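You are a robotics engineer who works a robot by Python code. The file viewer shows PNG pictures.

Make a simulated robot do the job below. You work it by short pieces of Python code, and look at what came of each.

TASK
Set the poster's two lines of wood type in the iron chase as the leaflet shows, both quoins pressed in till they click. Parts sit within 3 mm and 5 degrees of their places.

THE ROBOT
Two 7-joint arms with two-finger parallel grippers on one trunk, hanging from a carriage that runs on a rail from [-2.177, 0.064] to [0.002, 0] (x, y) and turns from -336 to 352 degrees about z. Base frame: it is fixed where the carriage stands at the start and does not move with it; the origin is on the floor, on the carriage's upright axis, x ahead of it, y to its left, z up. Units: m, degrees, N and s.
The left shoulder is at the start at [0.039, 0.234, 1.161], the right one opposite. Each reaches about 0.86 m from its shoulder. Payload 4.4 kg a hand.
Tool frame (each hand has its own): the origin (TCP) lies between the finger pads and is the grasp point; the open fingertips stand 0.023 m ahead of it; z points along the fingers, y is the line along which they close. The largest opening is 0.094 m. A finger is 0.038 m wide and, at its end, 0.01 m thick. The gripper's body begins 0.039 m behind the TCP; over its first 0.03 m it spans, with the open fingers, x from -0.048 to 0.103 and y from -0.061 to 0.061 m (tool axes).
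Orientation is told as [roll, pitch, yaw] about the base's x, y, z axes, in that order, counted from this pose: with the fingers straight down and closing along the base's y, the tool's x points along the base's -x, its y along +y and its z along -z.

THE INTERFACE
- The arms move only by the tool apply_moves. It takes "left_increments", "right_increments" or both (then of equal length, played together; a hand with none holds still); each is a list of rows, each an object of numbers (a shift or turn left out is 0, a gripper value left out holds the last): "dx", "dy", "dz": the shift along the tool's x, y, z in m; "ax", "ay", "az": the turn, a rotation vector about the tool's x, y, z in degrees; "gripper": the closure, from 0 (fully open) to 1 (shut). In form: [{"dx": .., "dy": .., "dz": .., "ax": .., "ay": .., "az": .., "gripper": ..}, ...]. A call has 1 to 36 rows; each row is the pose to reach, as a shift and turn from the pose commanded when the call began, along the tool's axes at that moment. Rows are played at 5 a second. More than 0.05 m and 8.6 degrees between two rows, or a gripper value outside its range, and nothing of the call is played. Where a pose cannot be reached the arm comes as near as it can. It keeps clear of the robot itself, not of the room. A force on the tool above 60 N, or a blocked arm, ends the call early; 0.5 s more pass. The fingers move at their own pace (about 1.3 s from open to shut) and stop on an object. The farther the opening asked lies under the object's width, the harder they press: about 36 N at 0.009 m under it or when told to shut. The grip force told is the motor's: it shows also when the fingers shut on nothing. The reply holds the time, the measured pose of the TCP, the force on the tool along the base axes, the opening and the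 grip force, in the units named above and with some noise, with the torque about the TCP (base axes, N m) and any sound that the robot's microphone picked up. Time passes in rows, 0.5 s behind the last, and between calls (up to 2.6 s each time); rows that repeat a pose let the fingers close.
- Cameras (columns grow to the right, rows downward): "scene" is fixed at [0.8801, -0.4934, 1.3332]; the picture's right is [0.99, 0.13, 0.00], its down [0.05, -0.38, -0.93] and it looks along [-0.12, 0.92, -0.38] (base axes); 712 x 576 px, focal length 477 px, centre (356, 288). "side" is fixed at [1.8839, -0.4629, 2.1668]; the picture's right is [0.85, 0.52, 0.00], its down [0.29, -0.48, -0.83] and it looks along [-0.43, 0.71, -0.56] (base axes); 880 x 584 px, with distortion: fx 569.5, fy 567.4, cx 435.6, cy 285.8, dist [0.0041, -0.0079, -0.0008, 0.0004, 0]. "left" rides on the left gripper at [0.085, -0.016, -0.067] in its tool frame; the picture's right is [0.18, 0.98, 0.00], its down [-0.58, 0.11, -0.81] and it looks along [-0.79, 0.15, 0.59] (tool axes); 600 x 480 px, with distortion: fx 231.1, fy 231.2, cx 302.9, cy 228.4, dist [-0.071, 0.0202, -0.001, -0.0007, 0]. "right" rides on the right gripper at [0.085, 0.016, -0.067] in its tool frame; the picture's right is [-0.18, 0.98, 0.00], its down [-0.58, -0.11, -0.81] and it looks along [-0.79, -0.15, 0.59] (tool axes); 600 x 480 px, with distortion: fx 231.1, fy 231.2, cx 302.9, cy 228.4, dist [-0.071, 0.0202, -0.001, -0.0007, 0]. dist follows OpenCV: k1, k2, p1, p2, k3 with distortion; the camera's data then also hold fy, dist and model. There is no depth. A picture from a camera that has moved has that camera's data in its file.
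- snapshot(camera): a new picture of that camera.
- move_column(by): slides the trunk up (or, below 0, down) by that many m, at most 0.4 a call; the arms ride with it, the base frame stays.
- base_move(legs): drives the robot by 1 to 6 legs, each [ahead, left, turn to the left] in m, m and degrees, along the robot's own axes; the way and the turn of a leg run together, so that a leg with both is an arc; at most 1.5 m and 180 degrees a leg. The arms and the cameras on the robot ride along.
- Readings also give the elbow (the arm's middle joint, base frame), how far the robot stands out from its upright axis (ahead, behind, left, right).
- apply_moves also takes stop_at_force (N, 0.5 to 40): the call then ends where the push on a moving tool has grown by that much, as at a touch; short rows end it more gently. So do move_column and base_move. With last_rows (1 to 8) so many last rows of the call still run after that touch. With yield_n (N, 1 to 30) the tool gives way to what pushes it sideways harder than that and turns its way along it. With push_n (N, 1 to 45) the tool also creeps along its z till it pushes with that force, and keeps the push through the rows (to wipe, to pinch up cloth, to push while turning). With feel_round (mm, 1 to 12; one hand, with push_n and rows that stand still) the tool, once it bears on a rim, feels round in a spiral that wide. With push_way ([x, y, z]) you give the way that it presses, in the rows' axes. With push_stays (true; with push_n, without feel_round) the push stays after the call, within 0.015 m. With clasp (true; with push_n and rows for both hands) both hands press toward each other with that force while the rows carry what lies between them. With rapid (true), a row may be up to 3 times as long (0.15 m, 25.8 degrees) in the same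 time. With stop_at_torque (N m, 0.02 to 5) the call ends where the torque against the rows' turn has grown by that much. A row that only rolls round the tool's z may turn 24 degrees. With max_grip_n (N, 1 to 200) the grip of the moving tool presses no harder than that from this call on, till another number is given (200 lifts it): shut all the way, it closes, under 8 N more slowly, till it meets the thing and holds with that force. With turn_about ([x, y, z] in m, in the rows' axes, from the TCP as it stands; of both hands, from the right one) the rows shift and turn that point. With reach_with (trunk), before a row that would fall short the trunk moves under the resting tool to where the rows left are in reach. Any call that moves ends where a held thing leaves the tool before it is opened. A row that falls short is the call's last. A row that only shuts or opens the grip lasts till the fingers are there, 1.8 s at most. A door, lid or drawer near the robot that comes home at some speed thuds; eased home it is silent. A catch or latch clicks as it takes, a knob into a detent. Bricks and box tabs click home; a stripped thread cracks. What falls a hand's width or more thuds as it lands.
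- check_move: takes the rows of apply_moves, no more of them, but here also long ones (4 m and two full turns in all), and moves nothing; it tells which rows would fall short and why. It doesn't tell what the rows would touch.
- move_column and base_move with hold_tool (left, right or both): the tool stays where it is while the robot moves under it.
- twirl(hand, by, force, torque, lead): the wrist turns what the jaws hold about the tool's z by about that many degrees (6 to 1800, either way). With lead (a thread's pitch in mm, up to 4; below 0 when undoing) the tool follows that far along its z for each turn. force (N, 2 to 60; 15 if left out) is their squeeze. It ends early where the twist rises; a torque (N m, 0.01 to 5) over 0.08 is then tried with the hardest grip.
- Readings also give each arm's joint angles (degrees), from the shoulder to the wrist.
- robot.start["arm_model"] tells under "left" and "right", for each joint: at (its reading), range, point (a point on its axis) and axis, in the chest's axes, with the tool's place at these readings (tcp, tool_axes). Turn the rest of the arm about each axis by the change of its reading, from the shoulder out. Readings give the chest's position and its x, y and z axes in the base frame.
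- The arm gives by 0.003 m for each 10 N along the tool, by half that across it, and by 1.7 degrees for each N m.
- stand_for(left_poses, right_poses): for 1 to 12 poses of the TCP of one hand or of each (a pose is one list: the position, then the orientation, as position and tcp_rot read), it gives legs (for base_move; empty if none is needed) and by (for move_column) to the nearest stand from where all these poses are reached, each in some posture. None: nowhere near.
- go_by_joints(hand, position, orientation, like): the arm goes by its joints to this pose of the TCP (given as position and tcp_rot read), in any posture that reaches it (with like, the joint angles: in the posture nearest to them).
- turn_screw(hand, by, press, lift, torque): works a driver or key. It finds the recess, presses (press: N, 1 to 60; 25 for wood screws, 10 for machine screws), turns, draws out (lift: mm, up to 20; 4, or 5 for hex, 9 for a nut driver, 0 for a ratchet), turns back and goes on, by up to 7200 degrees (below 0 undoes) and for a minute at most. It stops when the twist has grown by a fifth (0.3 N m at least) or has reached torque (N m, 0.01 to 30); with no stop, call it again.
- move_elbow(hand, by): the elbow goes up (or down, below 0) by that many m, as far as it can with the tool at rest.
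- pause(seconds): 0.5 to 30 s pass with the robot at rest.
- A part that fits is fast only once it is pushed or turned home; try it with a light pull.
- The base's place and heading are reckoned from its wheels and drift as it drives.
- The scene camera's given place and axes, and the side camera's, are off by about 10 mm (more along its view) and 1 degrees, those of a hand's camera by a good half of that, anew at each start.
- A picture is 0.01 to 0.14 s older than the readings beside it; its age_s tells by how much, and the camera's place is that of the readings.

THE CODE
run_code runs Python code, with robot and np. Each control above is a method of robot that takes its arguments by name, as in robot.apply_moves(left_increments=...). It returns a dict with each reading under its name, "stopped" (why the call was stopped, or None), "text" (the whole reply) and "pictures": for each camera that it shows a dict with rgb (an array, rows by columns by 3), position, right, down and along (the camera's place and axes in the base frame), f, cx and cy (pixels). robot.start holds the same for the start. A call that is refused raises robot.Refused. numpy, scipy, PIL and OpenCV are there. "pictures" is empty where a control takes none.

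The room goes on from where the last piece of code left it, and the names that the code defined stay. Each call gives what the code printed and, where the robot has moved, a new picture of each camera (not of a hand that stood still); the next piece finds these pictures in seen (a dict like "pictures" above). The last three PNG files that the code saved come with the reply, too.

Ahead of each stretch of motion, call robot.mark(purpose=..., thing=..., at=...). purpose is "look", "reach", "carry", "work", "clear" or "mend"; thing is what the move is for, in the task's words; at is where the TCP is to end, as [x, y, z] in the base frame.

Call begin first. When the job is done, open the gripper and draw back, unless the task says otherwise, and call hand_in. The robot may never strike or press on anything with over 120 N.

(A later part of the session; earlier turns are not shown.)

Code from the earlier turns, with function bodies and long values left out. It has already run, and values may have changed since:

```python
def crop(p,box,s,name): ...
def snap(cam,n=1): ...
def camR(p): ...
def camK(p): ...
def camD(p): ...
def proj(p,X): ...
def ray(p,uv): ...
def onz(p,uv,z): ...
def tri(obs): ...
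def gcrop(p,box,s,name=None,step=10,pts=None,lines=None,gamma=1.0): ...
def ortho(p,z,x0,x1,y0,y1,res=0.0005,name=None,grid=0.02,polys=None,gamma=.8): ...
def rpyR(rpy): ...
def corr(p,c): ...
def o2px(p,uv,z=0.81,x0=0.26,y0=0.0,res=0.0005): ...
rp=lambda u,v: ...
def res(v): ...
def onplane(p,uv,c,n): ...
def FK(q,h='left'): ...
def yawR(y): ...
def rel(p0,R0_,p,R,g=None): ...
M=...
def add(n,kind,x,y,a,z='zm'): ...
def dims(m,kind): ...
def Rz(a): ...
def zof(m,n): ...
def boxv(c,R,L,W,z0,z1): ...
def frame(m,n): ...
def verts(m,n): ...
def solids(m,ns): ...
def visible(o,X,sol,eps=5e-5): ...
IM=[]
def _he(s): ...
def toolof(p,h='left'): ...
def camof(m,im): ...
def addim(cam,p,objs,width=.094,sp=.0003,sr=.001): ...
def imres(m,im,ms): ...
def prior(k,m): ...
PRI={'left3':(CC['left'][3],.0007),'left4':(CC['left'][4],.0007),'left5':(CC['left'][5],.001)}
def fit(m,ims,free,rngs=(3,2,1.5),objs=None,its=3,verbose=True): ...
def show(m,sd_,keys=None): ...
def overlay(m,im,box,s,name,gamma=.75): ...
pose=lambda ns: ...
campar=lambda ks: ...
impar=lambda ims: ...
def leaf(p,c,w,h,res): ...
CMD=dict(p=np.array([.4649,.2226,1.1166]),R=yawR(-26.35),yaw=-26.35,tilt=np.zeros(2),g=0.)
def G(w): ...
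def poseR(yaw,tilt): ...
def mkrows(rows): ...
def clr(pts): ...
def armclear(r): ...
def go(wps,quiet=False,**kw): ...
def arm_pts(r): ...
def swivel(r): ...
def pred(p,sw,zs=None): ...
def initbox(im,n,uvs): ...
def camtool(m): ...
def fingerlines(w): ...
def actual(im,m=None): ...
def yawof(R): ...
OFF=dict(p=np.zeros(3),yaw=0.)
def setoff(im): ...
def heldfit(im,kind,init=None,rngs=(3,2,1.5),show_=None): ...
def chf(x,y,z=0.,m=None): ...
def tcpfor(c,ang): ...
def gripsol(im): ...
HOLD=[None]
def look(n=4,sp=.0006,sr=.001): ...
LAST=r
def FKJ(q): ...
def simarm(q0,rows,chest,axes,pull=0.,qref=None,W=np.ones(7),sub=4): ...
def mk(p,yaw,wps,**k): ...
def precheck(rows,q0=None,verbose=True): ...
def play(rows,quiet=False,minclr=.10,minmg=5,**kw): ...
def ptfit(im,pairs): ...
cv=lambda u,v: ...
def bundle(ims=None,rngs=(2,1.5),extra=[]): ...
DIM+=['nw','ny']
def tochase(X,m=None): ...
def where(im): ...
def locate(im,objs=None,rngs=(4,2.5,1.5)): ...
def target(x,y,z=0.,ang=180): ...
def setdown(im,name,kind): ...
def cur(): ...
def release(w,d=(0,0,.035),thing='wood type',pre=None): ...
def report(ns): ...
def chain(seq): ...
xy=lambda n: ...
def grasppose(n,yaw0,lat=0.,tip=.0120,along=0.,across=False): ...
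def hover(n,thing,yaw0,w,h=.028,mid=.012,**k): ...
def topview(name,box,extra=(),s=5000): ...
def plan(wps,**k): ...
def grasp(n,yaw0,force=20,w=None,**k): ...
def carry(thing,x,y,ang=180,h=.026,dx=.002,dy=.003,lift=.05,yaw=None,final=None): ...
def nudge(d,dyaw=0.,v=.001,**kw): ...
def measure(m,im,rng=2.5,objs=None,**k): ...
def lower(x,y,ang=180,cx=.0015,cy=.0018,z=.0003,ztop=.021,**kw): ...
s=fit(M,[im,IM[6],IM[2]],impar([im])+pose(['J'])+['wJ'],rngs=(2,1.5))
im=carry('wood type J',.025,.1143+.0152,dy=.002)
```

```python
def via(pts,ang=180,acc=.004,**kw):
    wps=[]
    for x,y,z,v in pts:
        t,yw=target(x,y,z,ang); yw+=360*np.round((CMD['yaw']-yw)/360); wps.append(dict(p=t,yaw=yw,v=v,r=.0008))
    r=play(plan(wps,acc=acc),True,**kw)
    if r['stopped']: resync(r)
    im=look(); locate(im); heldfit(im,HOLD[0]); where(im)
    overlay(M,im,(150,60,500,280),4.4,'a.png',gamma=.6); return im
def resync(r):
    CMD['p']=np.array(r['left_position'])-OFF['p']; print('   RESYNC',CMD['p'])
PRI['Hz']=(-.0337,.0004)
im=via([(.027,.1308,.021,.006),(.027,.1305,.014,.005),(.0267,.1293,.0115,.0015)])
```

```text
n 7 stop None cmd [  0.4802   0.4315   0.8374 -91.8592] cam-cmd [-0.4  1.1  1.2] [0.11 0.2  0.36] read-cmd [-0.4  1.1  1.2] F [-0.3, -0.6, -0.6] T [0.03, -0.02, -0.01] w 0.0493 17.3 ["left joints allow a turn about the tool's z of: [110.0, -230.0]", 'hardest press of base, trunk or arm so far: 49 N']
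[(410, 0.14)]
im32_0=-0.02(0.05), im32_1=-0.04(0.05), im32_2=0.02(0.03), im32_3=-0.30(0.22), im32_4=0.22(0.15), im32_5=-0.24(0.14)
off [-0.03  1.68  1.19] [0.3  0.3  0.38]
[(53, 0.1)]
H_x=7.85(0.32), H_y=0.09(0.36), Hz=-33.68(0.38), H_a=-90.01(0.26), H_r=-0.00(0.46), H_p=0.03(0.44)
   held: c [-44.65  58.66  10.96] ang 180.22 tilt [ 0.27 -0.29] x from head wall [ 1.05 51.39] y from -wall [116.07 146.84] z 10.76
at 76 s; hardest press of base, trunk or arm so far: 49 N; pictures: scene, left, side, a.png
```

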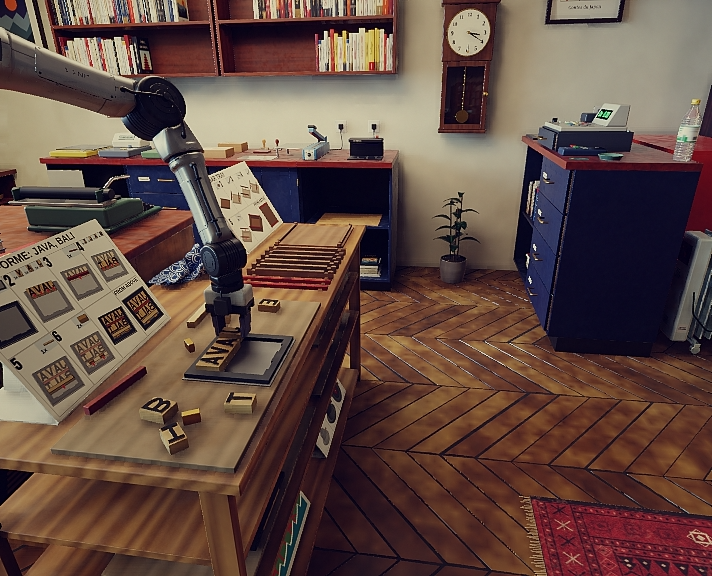

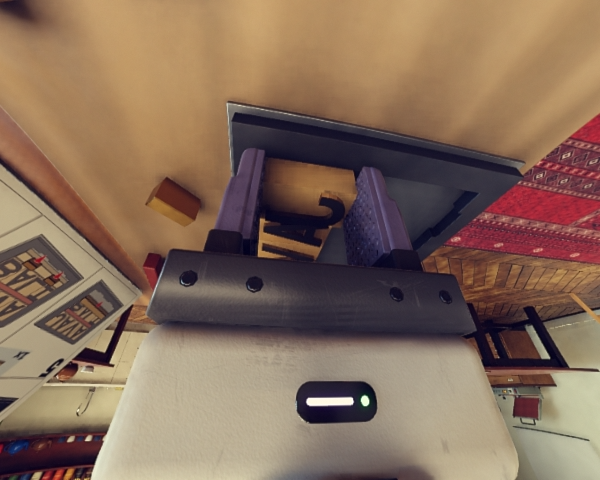

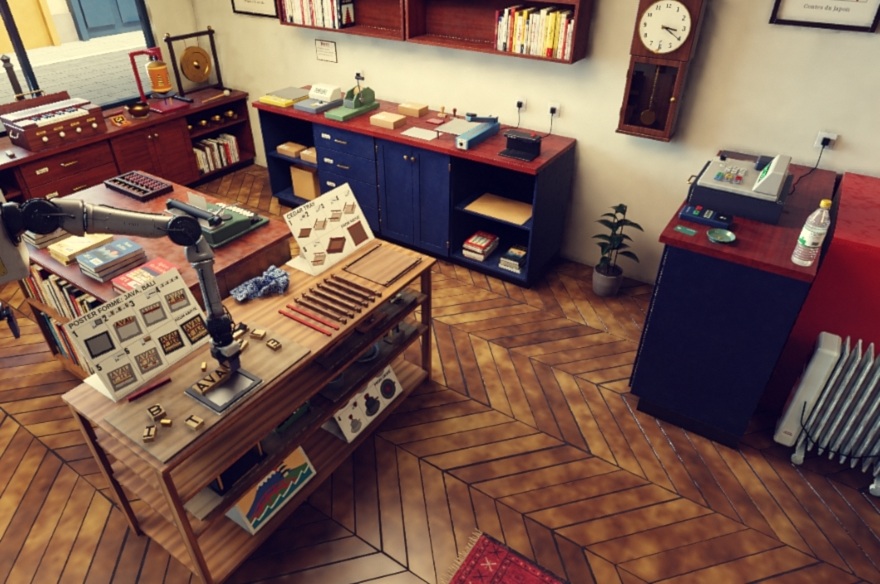

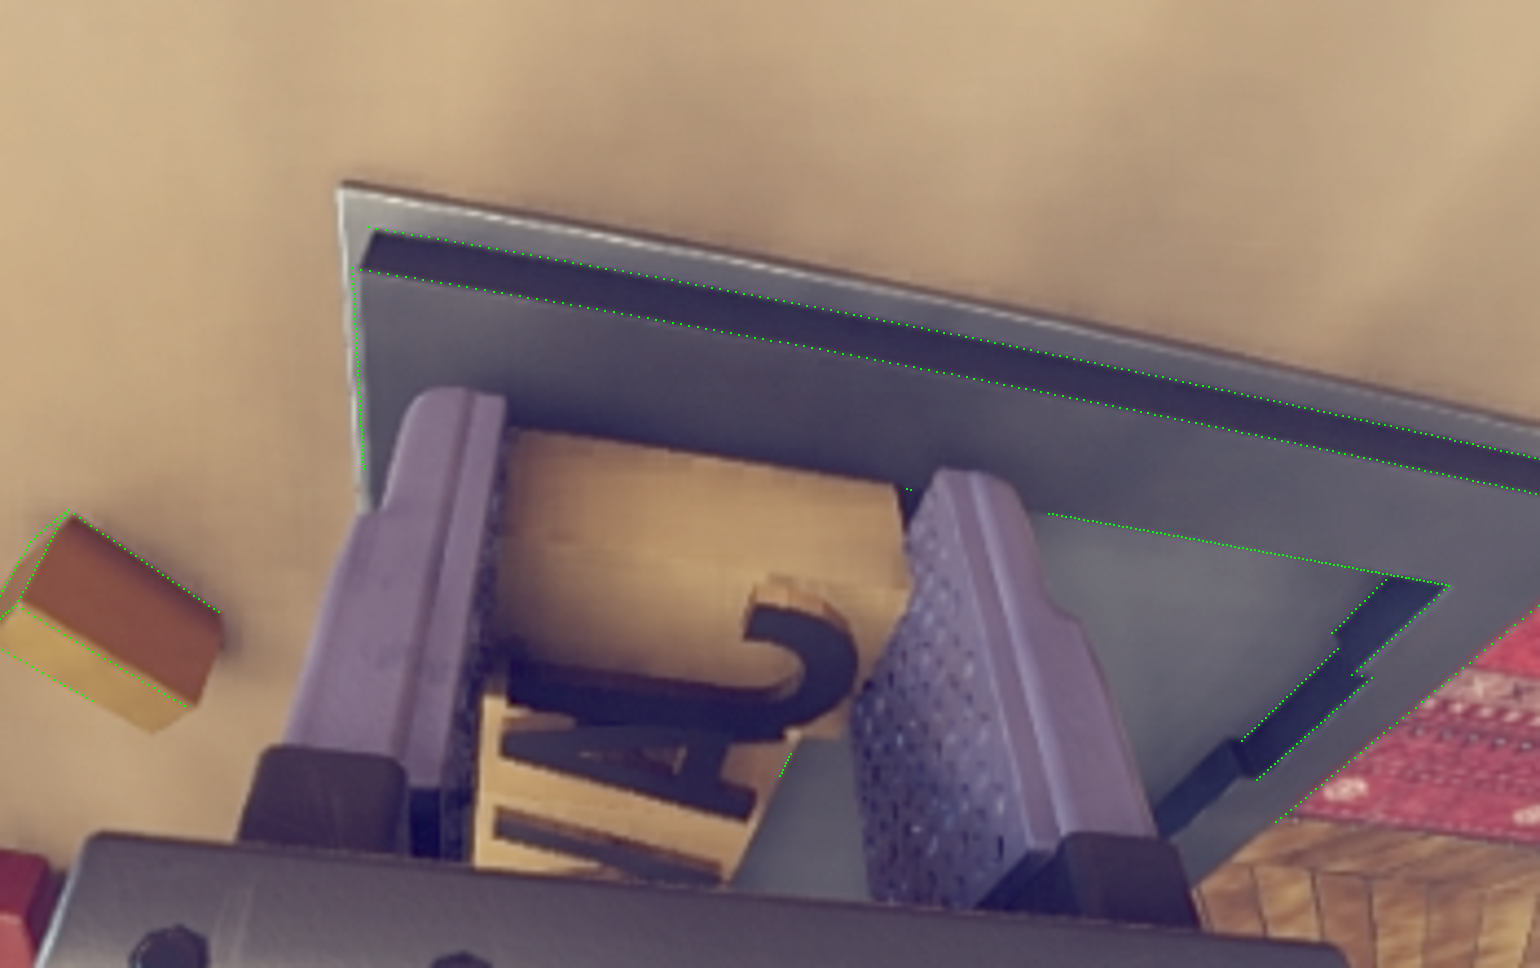

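```python
im=via([(.0264,.1293,.0110,.0012),(.0264,.1292,.008,.001),(.0253,.1294,.002,.002),(.0252,.1294,.0004,.001)],stop_at_force=6)
```

```text
n 11 stop None cmd [  0.4789   0.4297   0.8268 -92.0766] cam-cmd [ 0.5 -0.1  0.8] [0.21 0.19 0.18] read-cmd [ 0.5 -0.1  0.8] F [0.1, 0.2, 0.2] T [0.0, 0.02, 0.01] w 0.0493 17.1 ["left joints allow a turn about the tool's z of: [110.0, -230.0]", 'hardest press of base, trunk or arm so far: 49 N']
[(433, 0.12)]
im33_0=-0.01(0.05), im33_1=-0.02(0.05), im33_2=-0.10(0.03), im33_3=-0.89(0.21), im33_4=0.10(0.14), im33_5=0.43(0.14)
off [1.03 1.02 1.23] [0.35 0.24 0.04]
[(30, 0.1)]
H_x=7.72(0.51), H_y=-0.00(0.50), Hz=-33.69(0.39), H_a=-90.01(0.27), H_r=-0.01(0.57), H_p=0.03(0.47)
   held: c [-44.88  56.32   0.38] ang 179.67 tilt [ 0.22 -0.35] x from head wall [ 0.8 51.2] y from -wall [113.67 144.54] z 0.19
at 78 s; hardest press of base, trunk or arm so far: 49 N; pictures: scene, left, side, a.png
```

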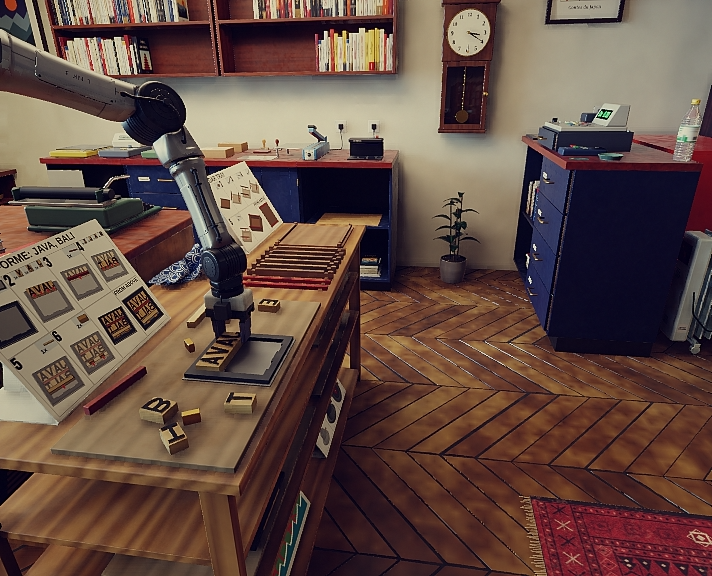

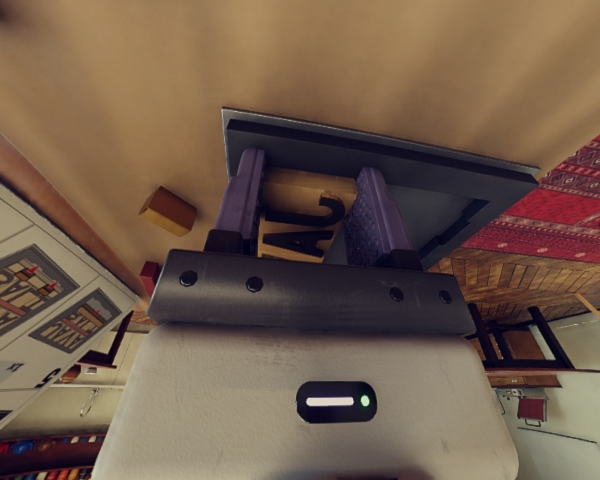

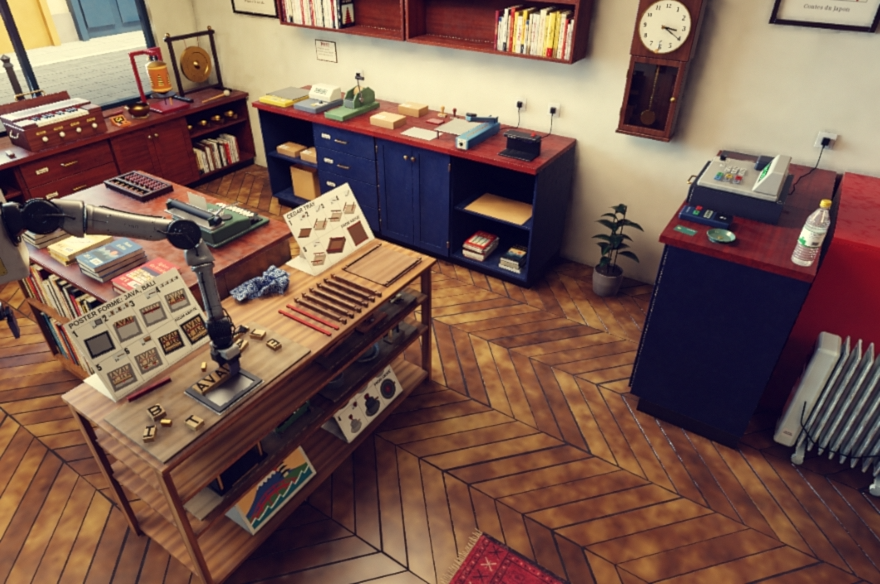

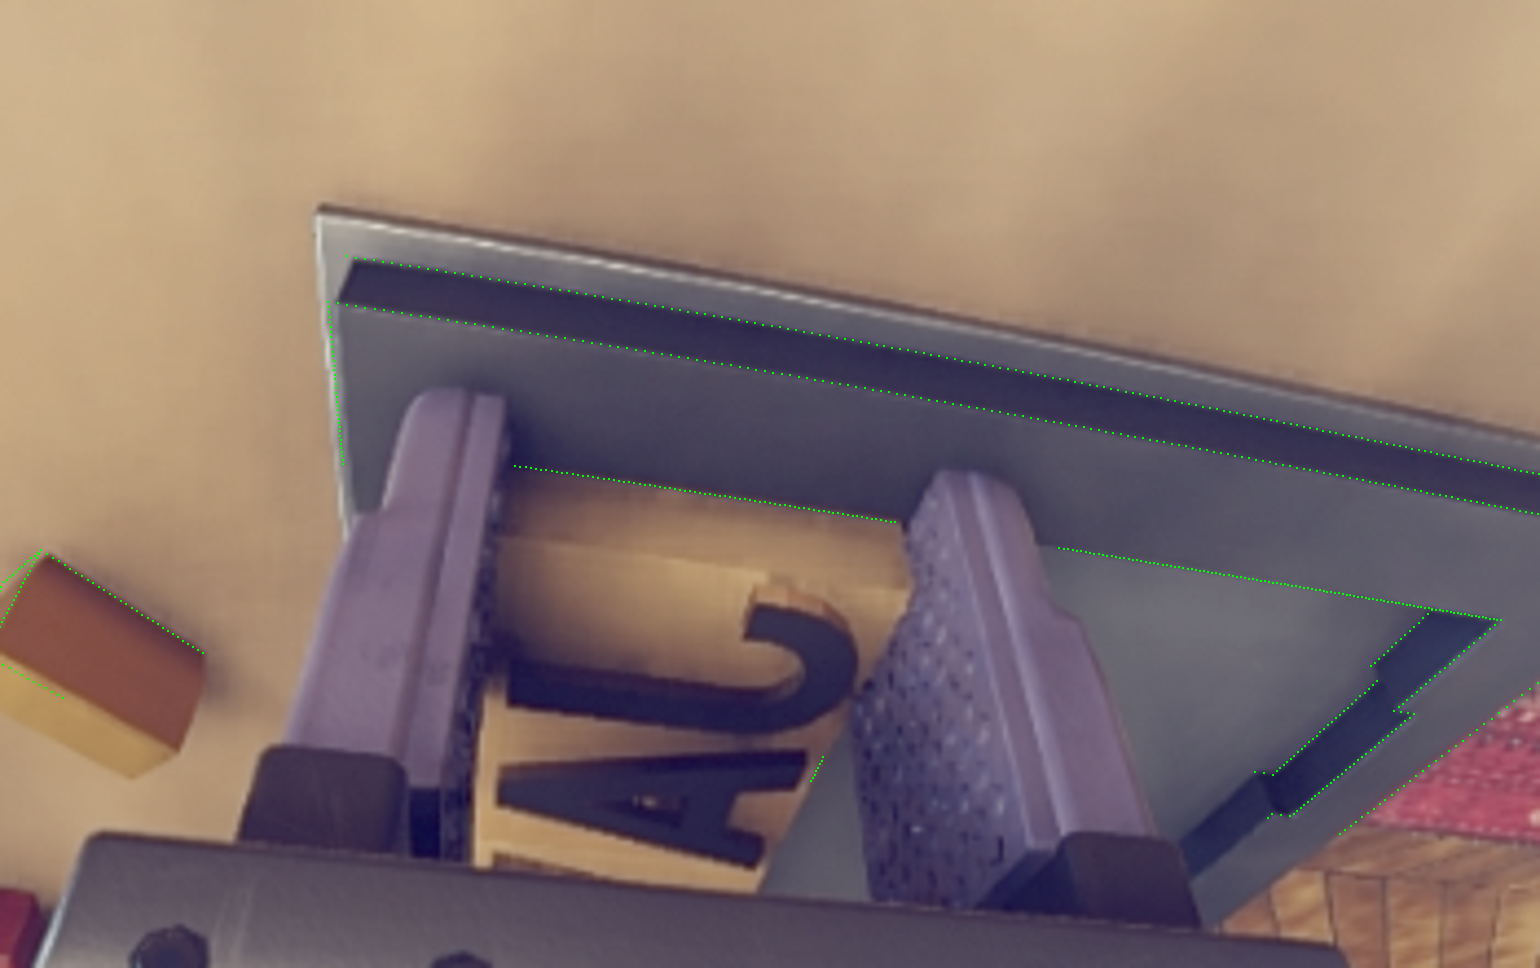

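```python
setdown(im,'j','J'); M['j_x']-=.0004
s_=cur(); s_[:3]+=[-.0005,.0002,-.0002]; s_[3]+=.25
r=release(.060,thing='wood type J',pre=[s_]); im=look(); locate(im)
s=fit(M,[im],pose(['j'])+impar([im]),rngs=(2,1.5))
sd_=bundle(); show(M,sd_,DIM+pose(['ch'])+campar(['left'])); report(['a1','v','a2','j']); setoff(im)
overlay(M,im,(60,0,600,270),2.9,'a.png',gamma=.6)
```

```text
n 7 stop None cmd [  0.4784   0.4299   0.8616 -91.8266] cam-cmd [ 0.4 -0.2  0.3] [ 0.31  0.19 -0.07] read-cmd [ 0.4 -0.2  0.3] F [0.4, -0.2, -0.5] T [-0.03, 0.01, -0.02] w 0.0601 0.1 ["left joints allow a turn about the tool's z of: [110.0, -220.0]", 'hardest press of base, trunk or arm so far: 49 N']
[(505, 0.16)]
im34_0=-0.00(0.05), im34_1=0.00(0.05), im34_2=-0.00(0.04), im34_3=0.48(0.21), im34_4=-0.14(0.17), im34_5=-0.06(0.15)
off [0.4  0.44 0.97] [ 0.4   0.13 -0.09]
[(501, 0.14)]
[(663, 0.15), (318, 0.25), (913, 0.17), (585, 0.14), (801, 0.17), (490, 0.1), (784, 0.16), (425, 0.15), (225, 0.23), (372, 0.15), (512, 0.15), (511, 0.2), (513, 0.18), (455, 0.2), (735, 0.17), (635, 0.11), (572, 0.14), (274, 0.27), (361, 0.16), (624, 0.19), (620, 0.18), (616, 0.16), (768, 0.22), (362, 0.11), (226, 0.13), (677, 0.2), (719, 0.21), (719, 0.21), (838, 0.23), (755, 0.14), (681, 0.15), (448, 0.11), (409, 0.12), (438, 0.11), (501, 0.13)]
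zm=791.01(0.76), ztab=779.31(0.89), tp=2.93(0.10), hc=9.39(0.03), Wi=145.59(0.15), Di=141.72(0.16), ww=17.79(0.03), nd=3.84(0.04), Lb=50.18(0.07), Hb=19.50(0.06), wA=38.15(0.07), wV=38.14(0.17), wJ=30.49(0.21), wB=39.95(0.56), wL=36.39(0.19), wI=30.31(0.14), wT=34.81(0.65), wE=32.65(0.40), Lr=142.74(0.46), wr=12.03(0.05), hr=17.08(0.15), Lf=144.21(0.50), wf=19.25(0.14), hf=16.79(0.15), Lq=30.02(0.08), wq=11.61(0.07), hq=20.56(0.07), nw=31.01(0.32), ny=35.97(0.17), ch_x=522.78(0.15), ch_y=365.41(0.14), ch_a=-1.70(0.05), left0=-0.26(0.03), left1=-0.12(0.04), left2=-0.14(0.03), left3=-2.43(0.18), left4=1.58(0.60), left5=-6.63(0.47)
   a1 c [25.14 19.15] ang 180.01 x [5.000e-02 5.023e+01] y [ 0.07 38.23]
   v c [25.68 57.03] ang 179.99 x [ 0.59 50.78] y [37.96 76.11]
   a2 c [25.62 95.31] ang 180.33 x [ 0.42 50.82] y [ 76.09 114.53]
   j c [ 25.53 129.3 ] ang 179.73 x [ 0.37 50.69] y [113.93 144.66]
off [0.53 0.28 0.87] [ 0.41  0.11 -0.09]
at 80 s; hardest press of base, trunk or arm so far: 49 N; pictures: scene, left, side, a.png
```

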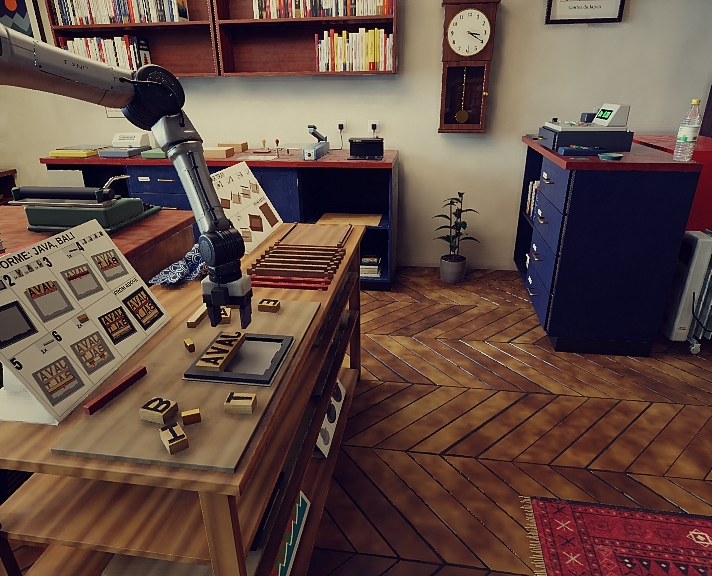

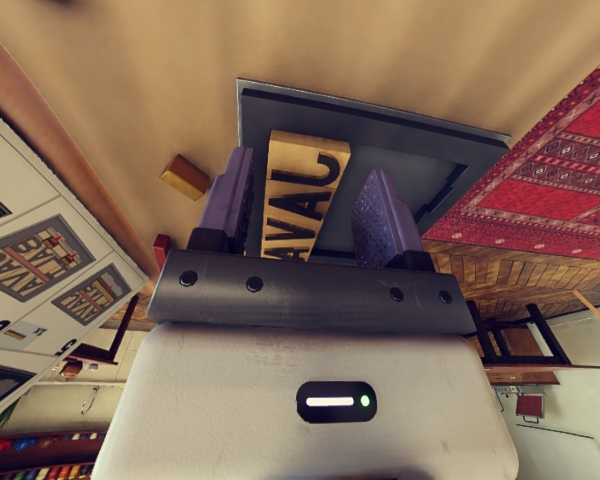

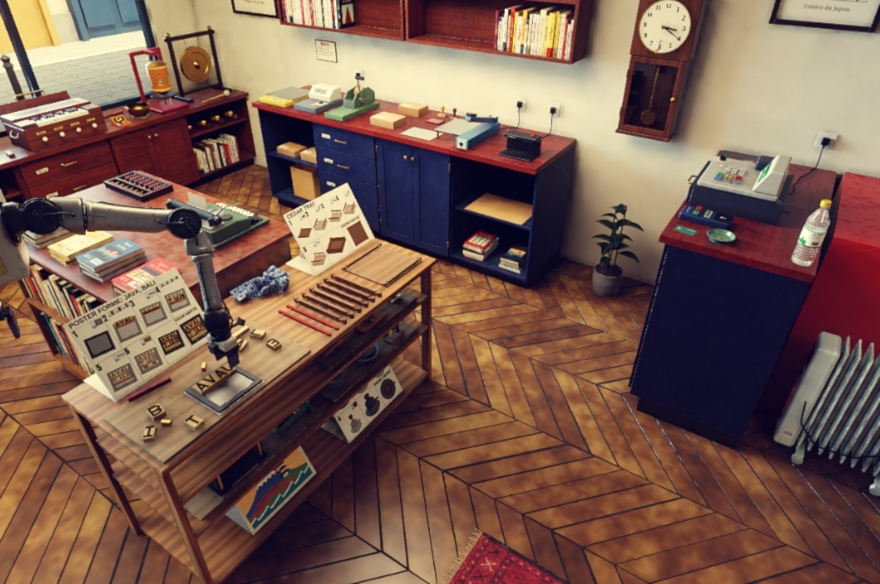

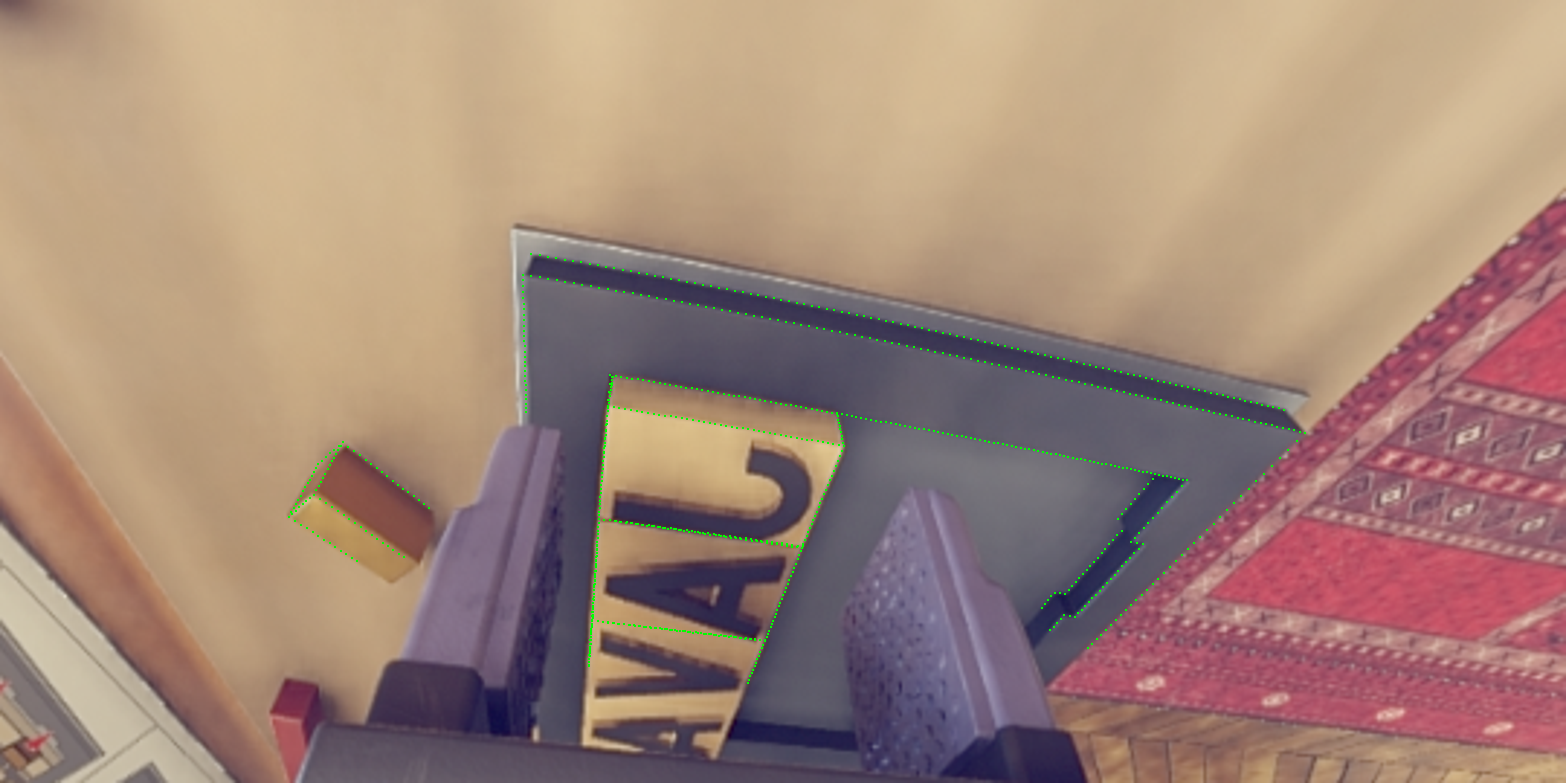

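```python
im=hover('R','red reglet',-102,.030,along=.014,tip=.006,across=True,h=.030,mid=.014)
```

```text
pre: clear 0.175 margin [ 81.  69.  57.  29.  85.  64. 119.] q [ 15.  66. -83. 112.  28. -50.  -8.] sw 33
n 14 stop None cmd [   0.3262    0.2331    0.8491 -102.3557] cam-cmd [ 0.6  0.4 -0.7] [0.12 0.08 0.26] read-cmd [ 0.6  0.4 -0.7] F [0.1, 0.0, -0.1] T [0.02, 0.0, 0.02] w 0.0303 0.1 ["left joints allow a turn about the tool's z of: [200.0, -280.0]", 'hardest press of base, trunk or arm so far: 49 N']
   q [20.8, 66.5, -90.1, 112.3, 27.8, -49.4, -4.6] elbow [0.3419, 0.4601, 1.2454] chest [-0.0014, -0.0003, 1.411] clear [0.298 0.176]
[(380, 0.28)]
R_x=323.81(0.22), R_y=219.57(0.25), R_a=77.44(0.11), im35_0=0.04(0.05), im35_1=-0.04(0.05), im35_2=-0.01(0.05), im35_3=0.10(0.25), im35_4=0.12(0.23), im35_5=-0.10(0.34)
off [ 0.25 -0.34 -0.12] [0.15 0.02 0.38]
at 83 s; hardest press of base, trunk or arm so far: 49 N; pictures: scene, left, side, a.png
```

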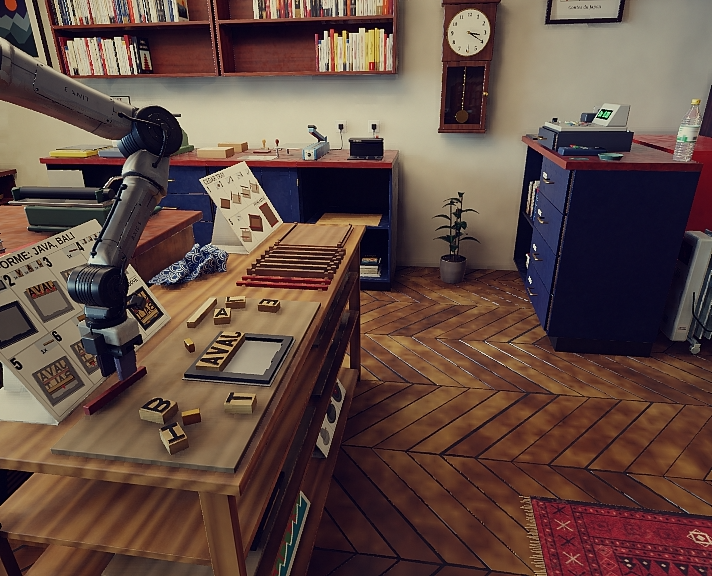

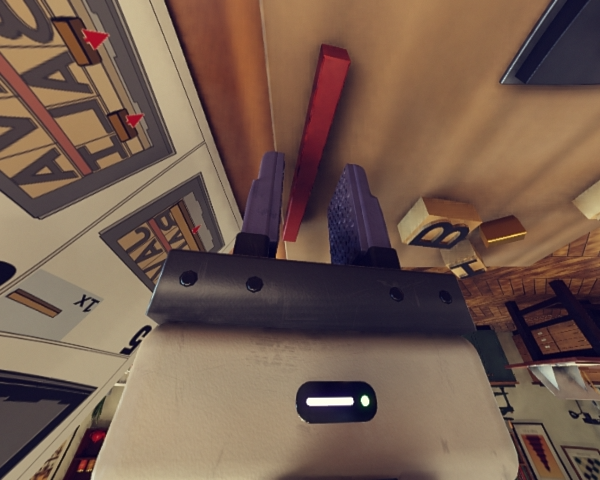

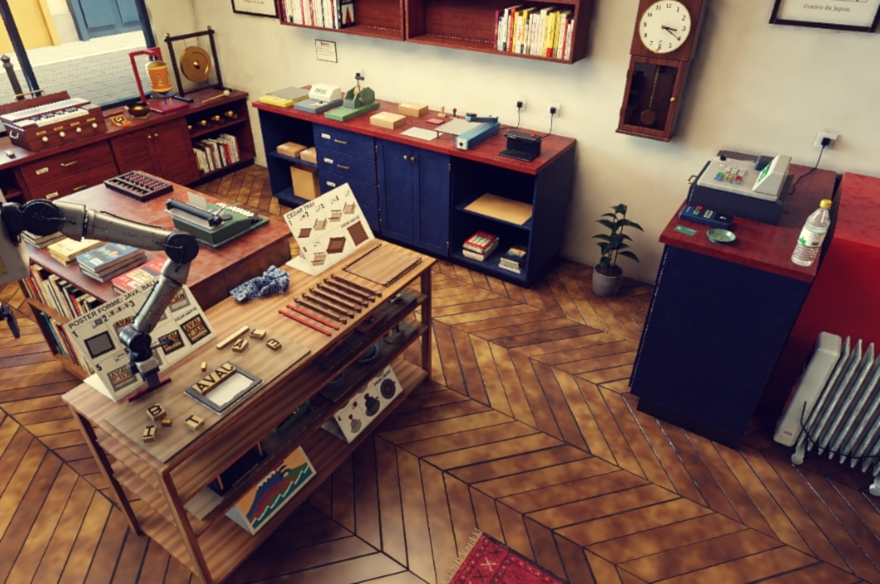

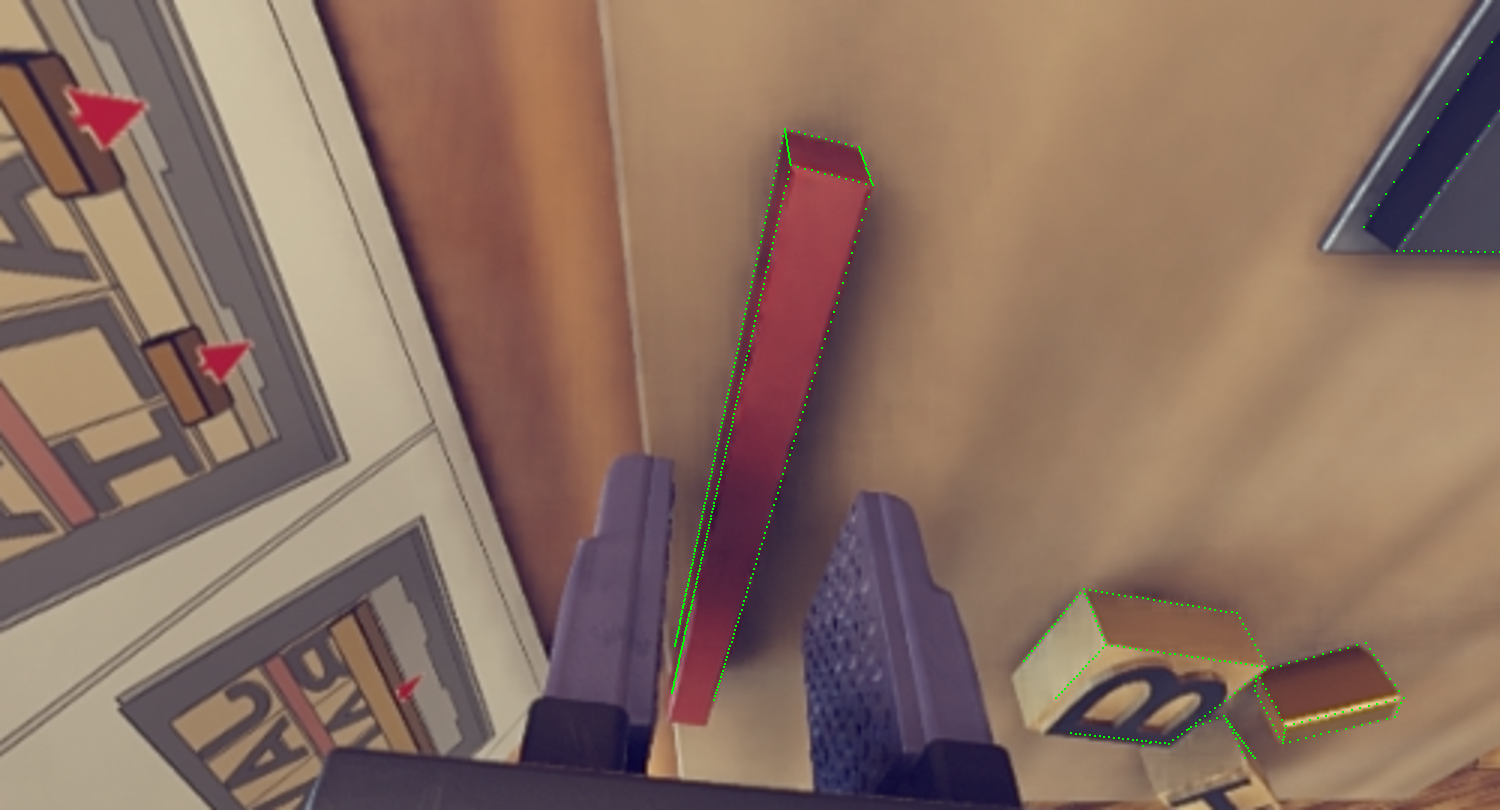

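```python
im=grasp('R',-102,along=.014,tip=.006,across=True)
assert .009<LAST['left_gripper_width']<.013
im=carry('red reglet',.0725,M['Wi']/2,ang=90,h=.014,dx=0,dy=0)
```

```text
n 8 stop None cmd [   0.3266    0.2336    0.8201 -102.9406] cam-cmd [-0.7 -0.6  1. ] [ 0.12  0.07 -0.16] read-cmd [-0.7 -0.6  1. ] F [0.4, 0.3, 0.8] T [0.0, -0.01, 0.02] w 0.0112 17.6 ["left joints allow a turn about the tool's z of: [200.0, -280.0]", 'hardest press of base, trunk or arm so far: 49 N']
off [-0.06  0.24  0.9 ] [ 0.24  0.06 -0.05]
[(87, 0.23)]
H_x=14.97(0.28), H_y=0.29(0.24), Hz=-30.70(0.79), H_a=-180.14(0.21), H_r=-0.37(0.40), H_p=0.49(0.35)
   pre: clear 0.164 margin [ 86.  72.  57.  29.  85.  65. 116.] q [ 25.  69. -79.  75.  79. -36. -56.] sw 37
n 16 stop None cmd [  0.5246   0.3801   0.8377 -91.5136] cam-cmd [-1.9  0.9 -0.5] [0.3  0.19 0.21] read-cmd [-1.9  0.9 -0.5] F [-0.1, -0.6, 0.4] T [0.03, -0.02, 0.01] w 0.0112 17.9 ["left joints allow a turn about the tool's z of: [110.0, -230.0]", 'hardest press of base, trunk or arm so far: 49 N']
   q [31.6, 69.3, -88.5, 74.8, 80.8, -33.8, -54.8] elbow [0.3634, 0.4596, 1.275] chest [-0.0014, -0.0002, 1.4107] clear [0.325 0.332]
[(956, 0.45)]
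im37_0=-0.01(0.05), im37_1=0.00(0.04), im37_2=-0.01(0.03), im37_3=-0.92(0.15), im37_4=0.60(0.11), im37_5=0.09(0.06)
off [-0.45  1.16 -0.33] [0.32 0.16 0.15]
[(86, 0.22)]
H_x=14.86(0.30), H_y=0.25(0.25), Hz=-30.65(0.83), H_a=-180.13(0.22), H_r=-0.23(0.42), H_p=0.40(0.35)
   held: c [ 1.15  1.19 12.75] ang 90.21 tilt [-0.06  0.08] x from head wall [65.73 78.29] y from -wall [  2.59 145.37] z 12.64
at 90 s; hardest press of base, trunk or arm so far: 49 N; pictures: scene, left, side, b.png, a.png
```

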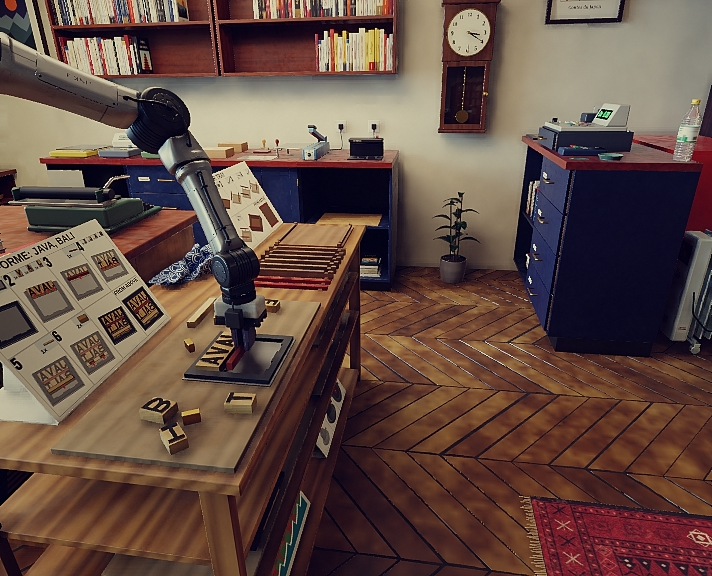

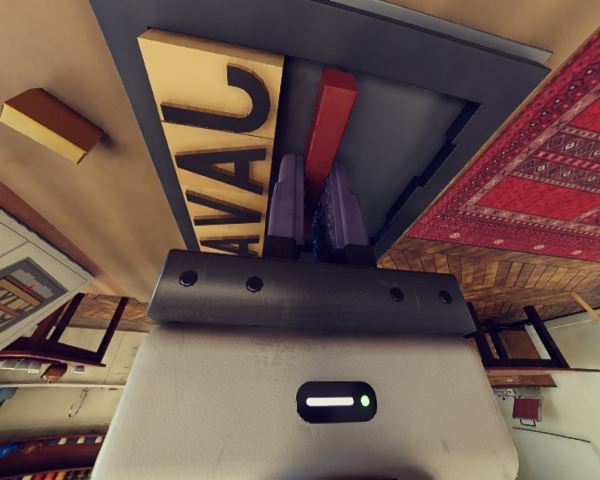

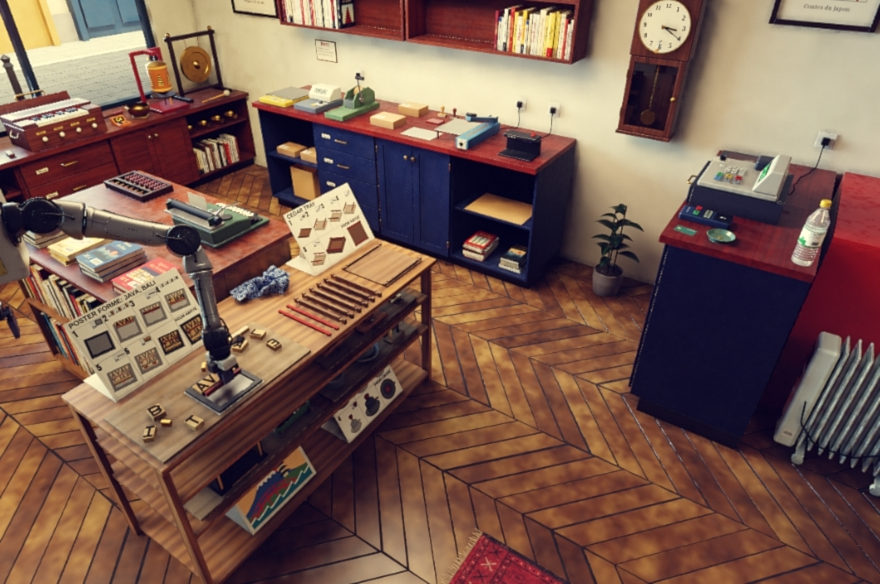

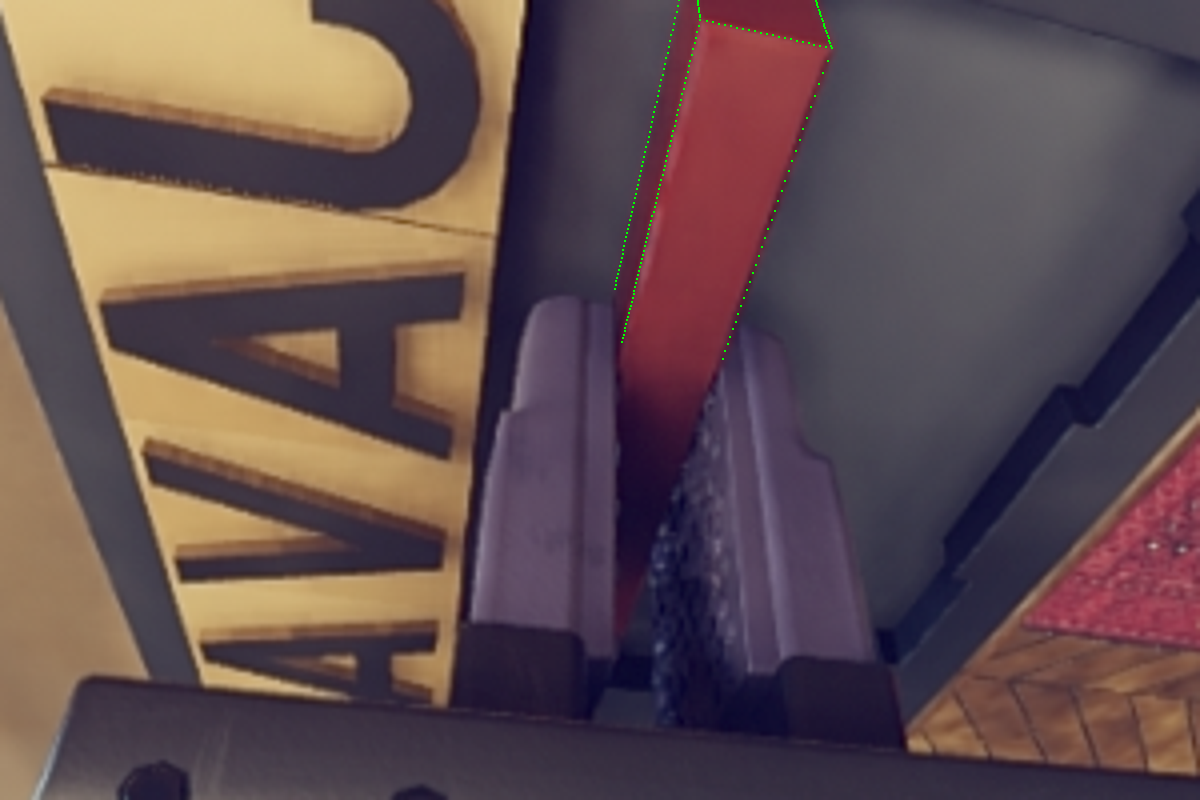

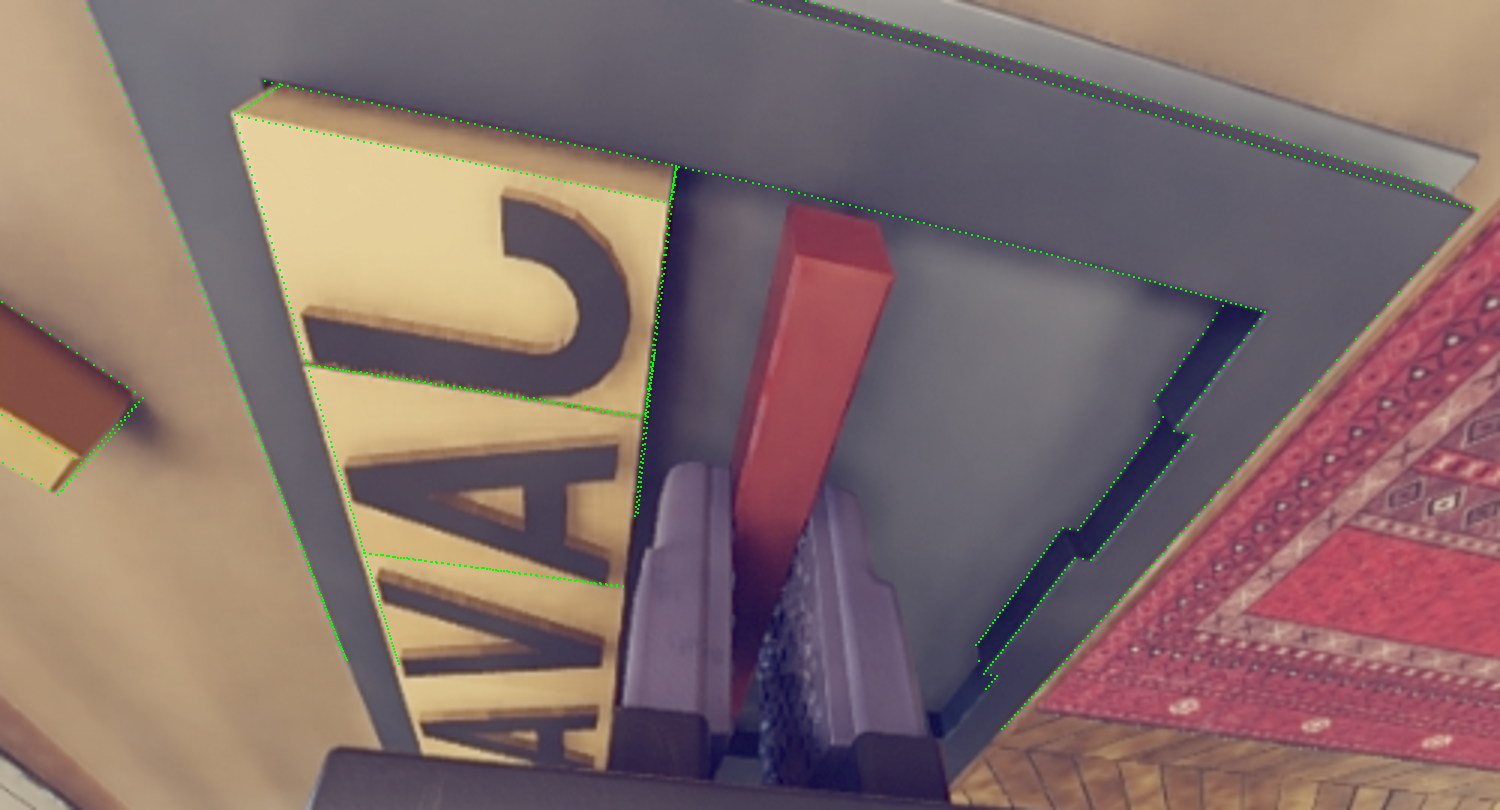

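```python
sd_=bundle(); show(M,sd_,['Wi','Di','ww','hc','Lr','hr','Hb']+pose(['ch'])+campar(['left'])); report(['a1','v','a2','j']); setoff(im)
PRI['Hz']=(M['zm']-actual(IM[-2])[0][2],.0004); PRI['H_p']=(0,.003); heldfit(im,'R'); where(im)
yc=M['Wi']-.0009-M['Lr']/2
im=via([(.0720,yc,.0115,.001),(.0720,yc,.008,.001),(.0720,yc,.002,.002),(.0720,yc,.0005,.001)],ang=90,stop_at_force=4)
overlay(M,im,(60,0,600,270),2.9,'a.png',gamma=.6)
```

```text
[(661, 0.14), (318, 0.26), (915, 0.17), (584, 0.14), (801, 0.17), (491, 0.11), (784, 0.14), (426, 0.16), (222, 0.23), (371, 0.15), (511, 0.16), (508, 0.2), (514, 0.19), (456, 0.21), (734, 0.18), (631, 0.11), (569, 0.14), (274, 0.27), (361, 0.16), (626, 0.2), (620, 0.18), (615, 0.17), (770, 0.22), (380, 0.1), (266, 0.13), (678, 0.19), (720, 0.2), (720, 0.2), (825, 0.23), (757, 0.15), (679, 0.15), (448, 0.11), (410, 0.12), (436, 0.1), (495, 0.15), (382, 0.25), (144, 0.17), (909, 0.26)]
Wi=145.62(0.14), Di=141.77(0.14), ww=17.81(0.02), hc=9.37(0.03), Lr=142.68(0.47), hr=16.97(0.14), Hb=19.52(0.06), ch_x=522.82(0.14), ch_y=365.42(0.14), ch_a=-1.70(0.05), left0=-0.26(0.03), left1=-0.13(0.04), left2=-0.16(0.03), left3=-2.40(0.17), left4=1.57(0.60), left5=-6.66(0.46)
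   a1 c [25.13 19.13] ang 180.02 x [3.000e-02 5.022e+01] y [ 0.05 38.21]
   v c [25.7 57. ] ang 180.00 x [ 0.61 50.79] y [37.93 76.08]
   a2 c [25.08 95.37] ang 180.46 x [-0.16 50.32] y [ 76.09 114.65]
   j c [ 25.26 129.46] ang 179.48 x [4.000e-02 5.049e+01] y [113.85 145.07]
off [-0.47  1.25 -0.37] [0.31 0.14 0.13]
[(86, 0.23)]
H_x=14.38(0.18), H_y=0.17(0.23), Hz=-29.98(0.38), H_a=-180.08(0.22), H_r=-0.24(0.41), H_p=0.06(0.16)
   held: c [ 1.01  1.73 13.46] ang 90.23 tilt [-0.09 -0.24] x from head wall [65.6  78.19] y from -wall [  3.17 145.9 ] z 13.15
n 12 stop None cmd [  0.5247   0.3791   0.8247 -91.7424] cam-cmd [0.5 1.2 2.2] [0.2  0.09 0.04] read-cmd [0.5 1.2 2.2] F [0.7, 0.0, -0.2] T [0.0, 0.01, 0.01] w 0.0112 17.3 ["left joints allow a turn about the tool's z of: [110.0, -230.0]", 'hardest press of base, trunk or arm so far: 49 N']
[(956, 0.32)]
im38_0=-0.01(0.05), im38_1=0.01(0.03), im38_2=0.06(0.03), im38_3=-0.58(0.13), im38_4=0.08(0.09), im38_5=-0.01(0.05)
off [-0.11  2.28  1.71] [0.02 0.17 0.06]
[(73, 0.18)]
H_x=14.28(0.20), H_y=0.17(0.23), Hz=-29.97(0.39), H_a=-180.06(0.22), H_r=-0.17(0.42), H_p=0.02(0.17)
   held: c [1.33 1.71 2.58] ang 89.95 tilt [-0.01  0.01] x from head wall [66.15 78.29] y from -wall [  3.18 145.87] z 2.57
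at 93 s; hardest press of base, trunk or arm so far: 49 N; pictures: scene, left, side, a.png
```

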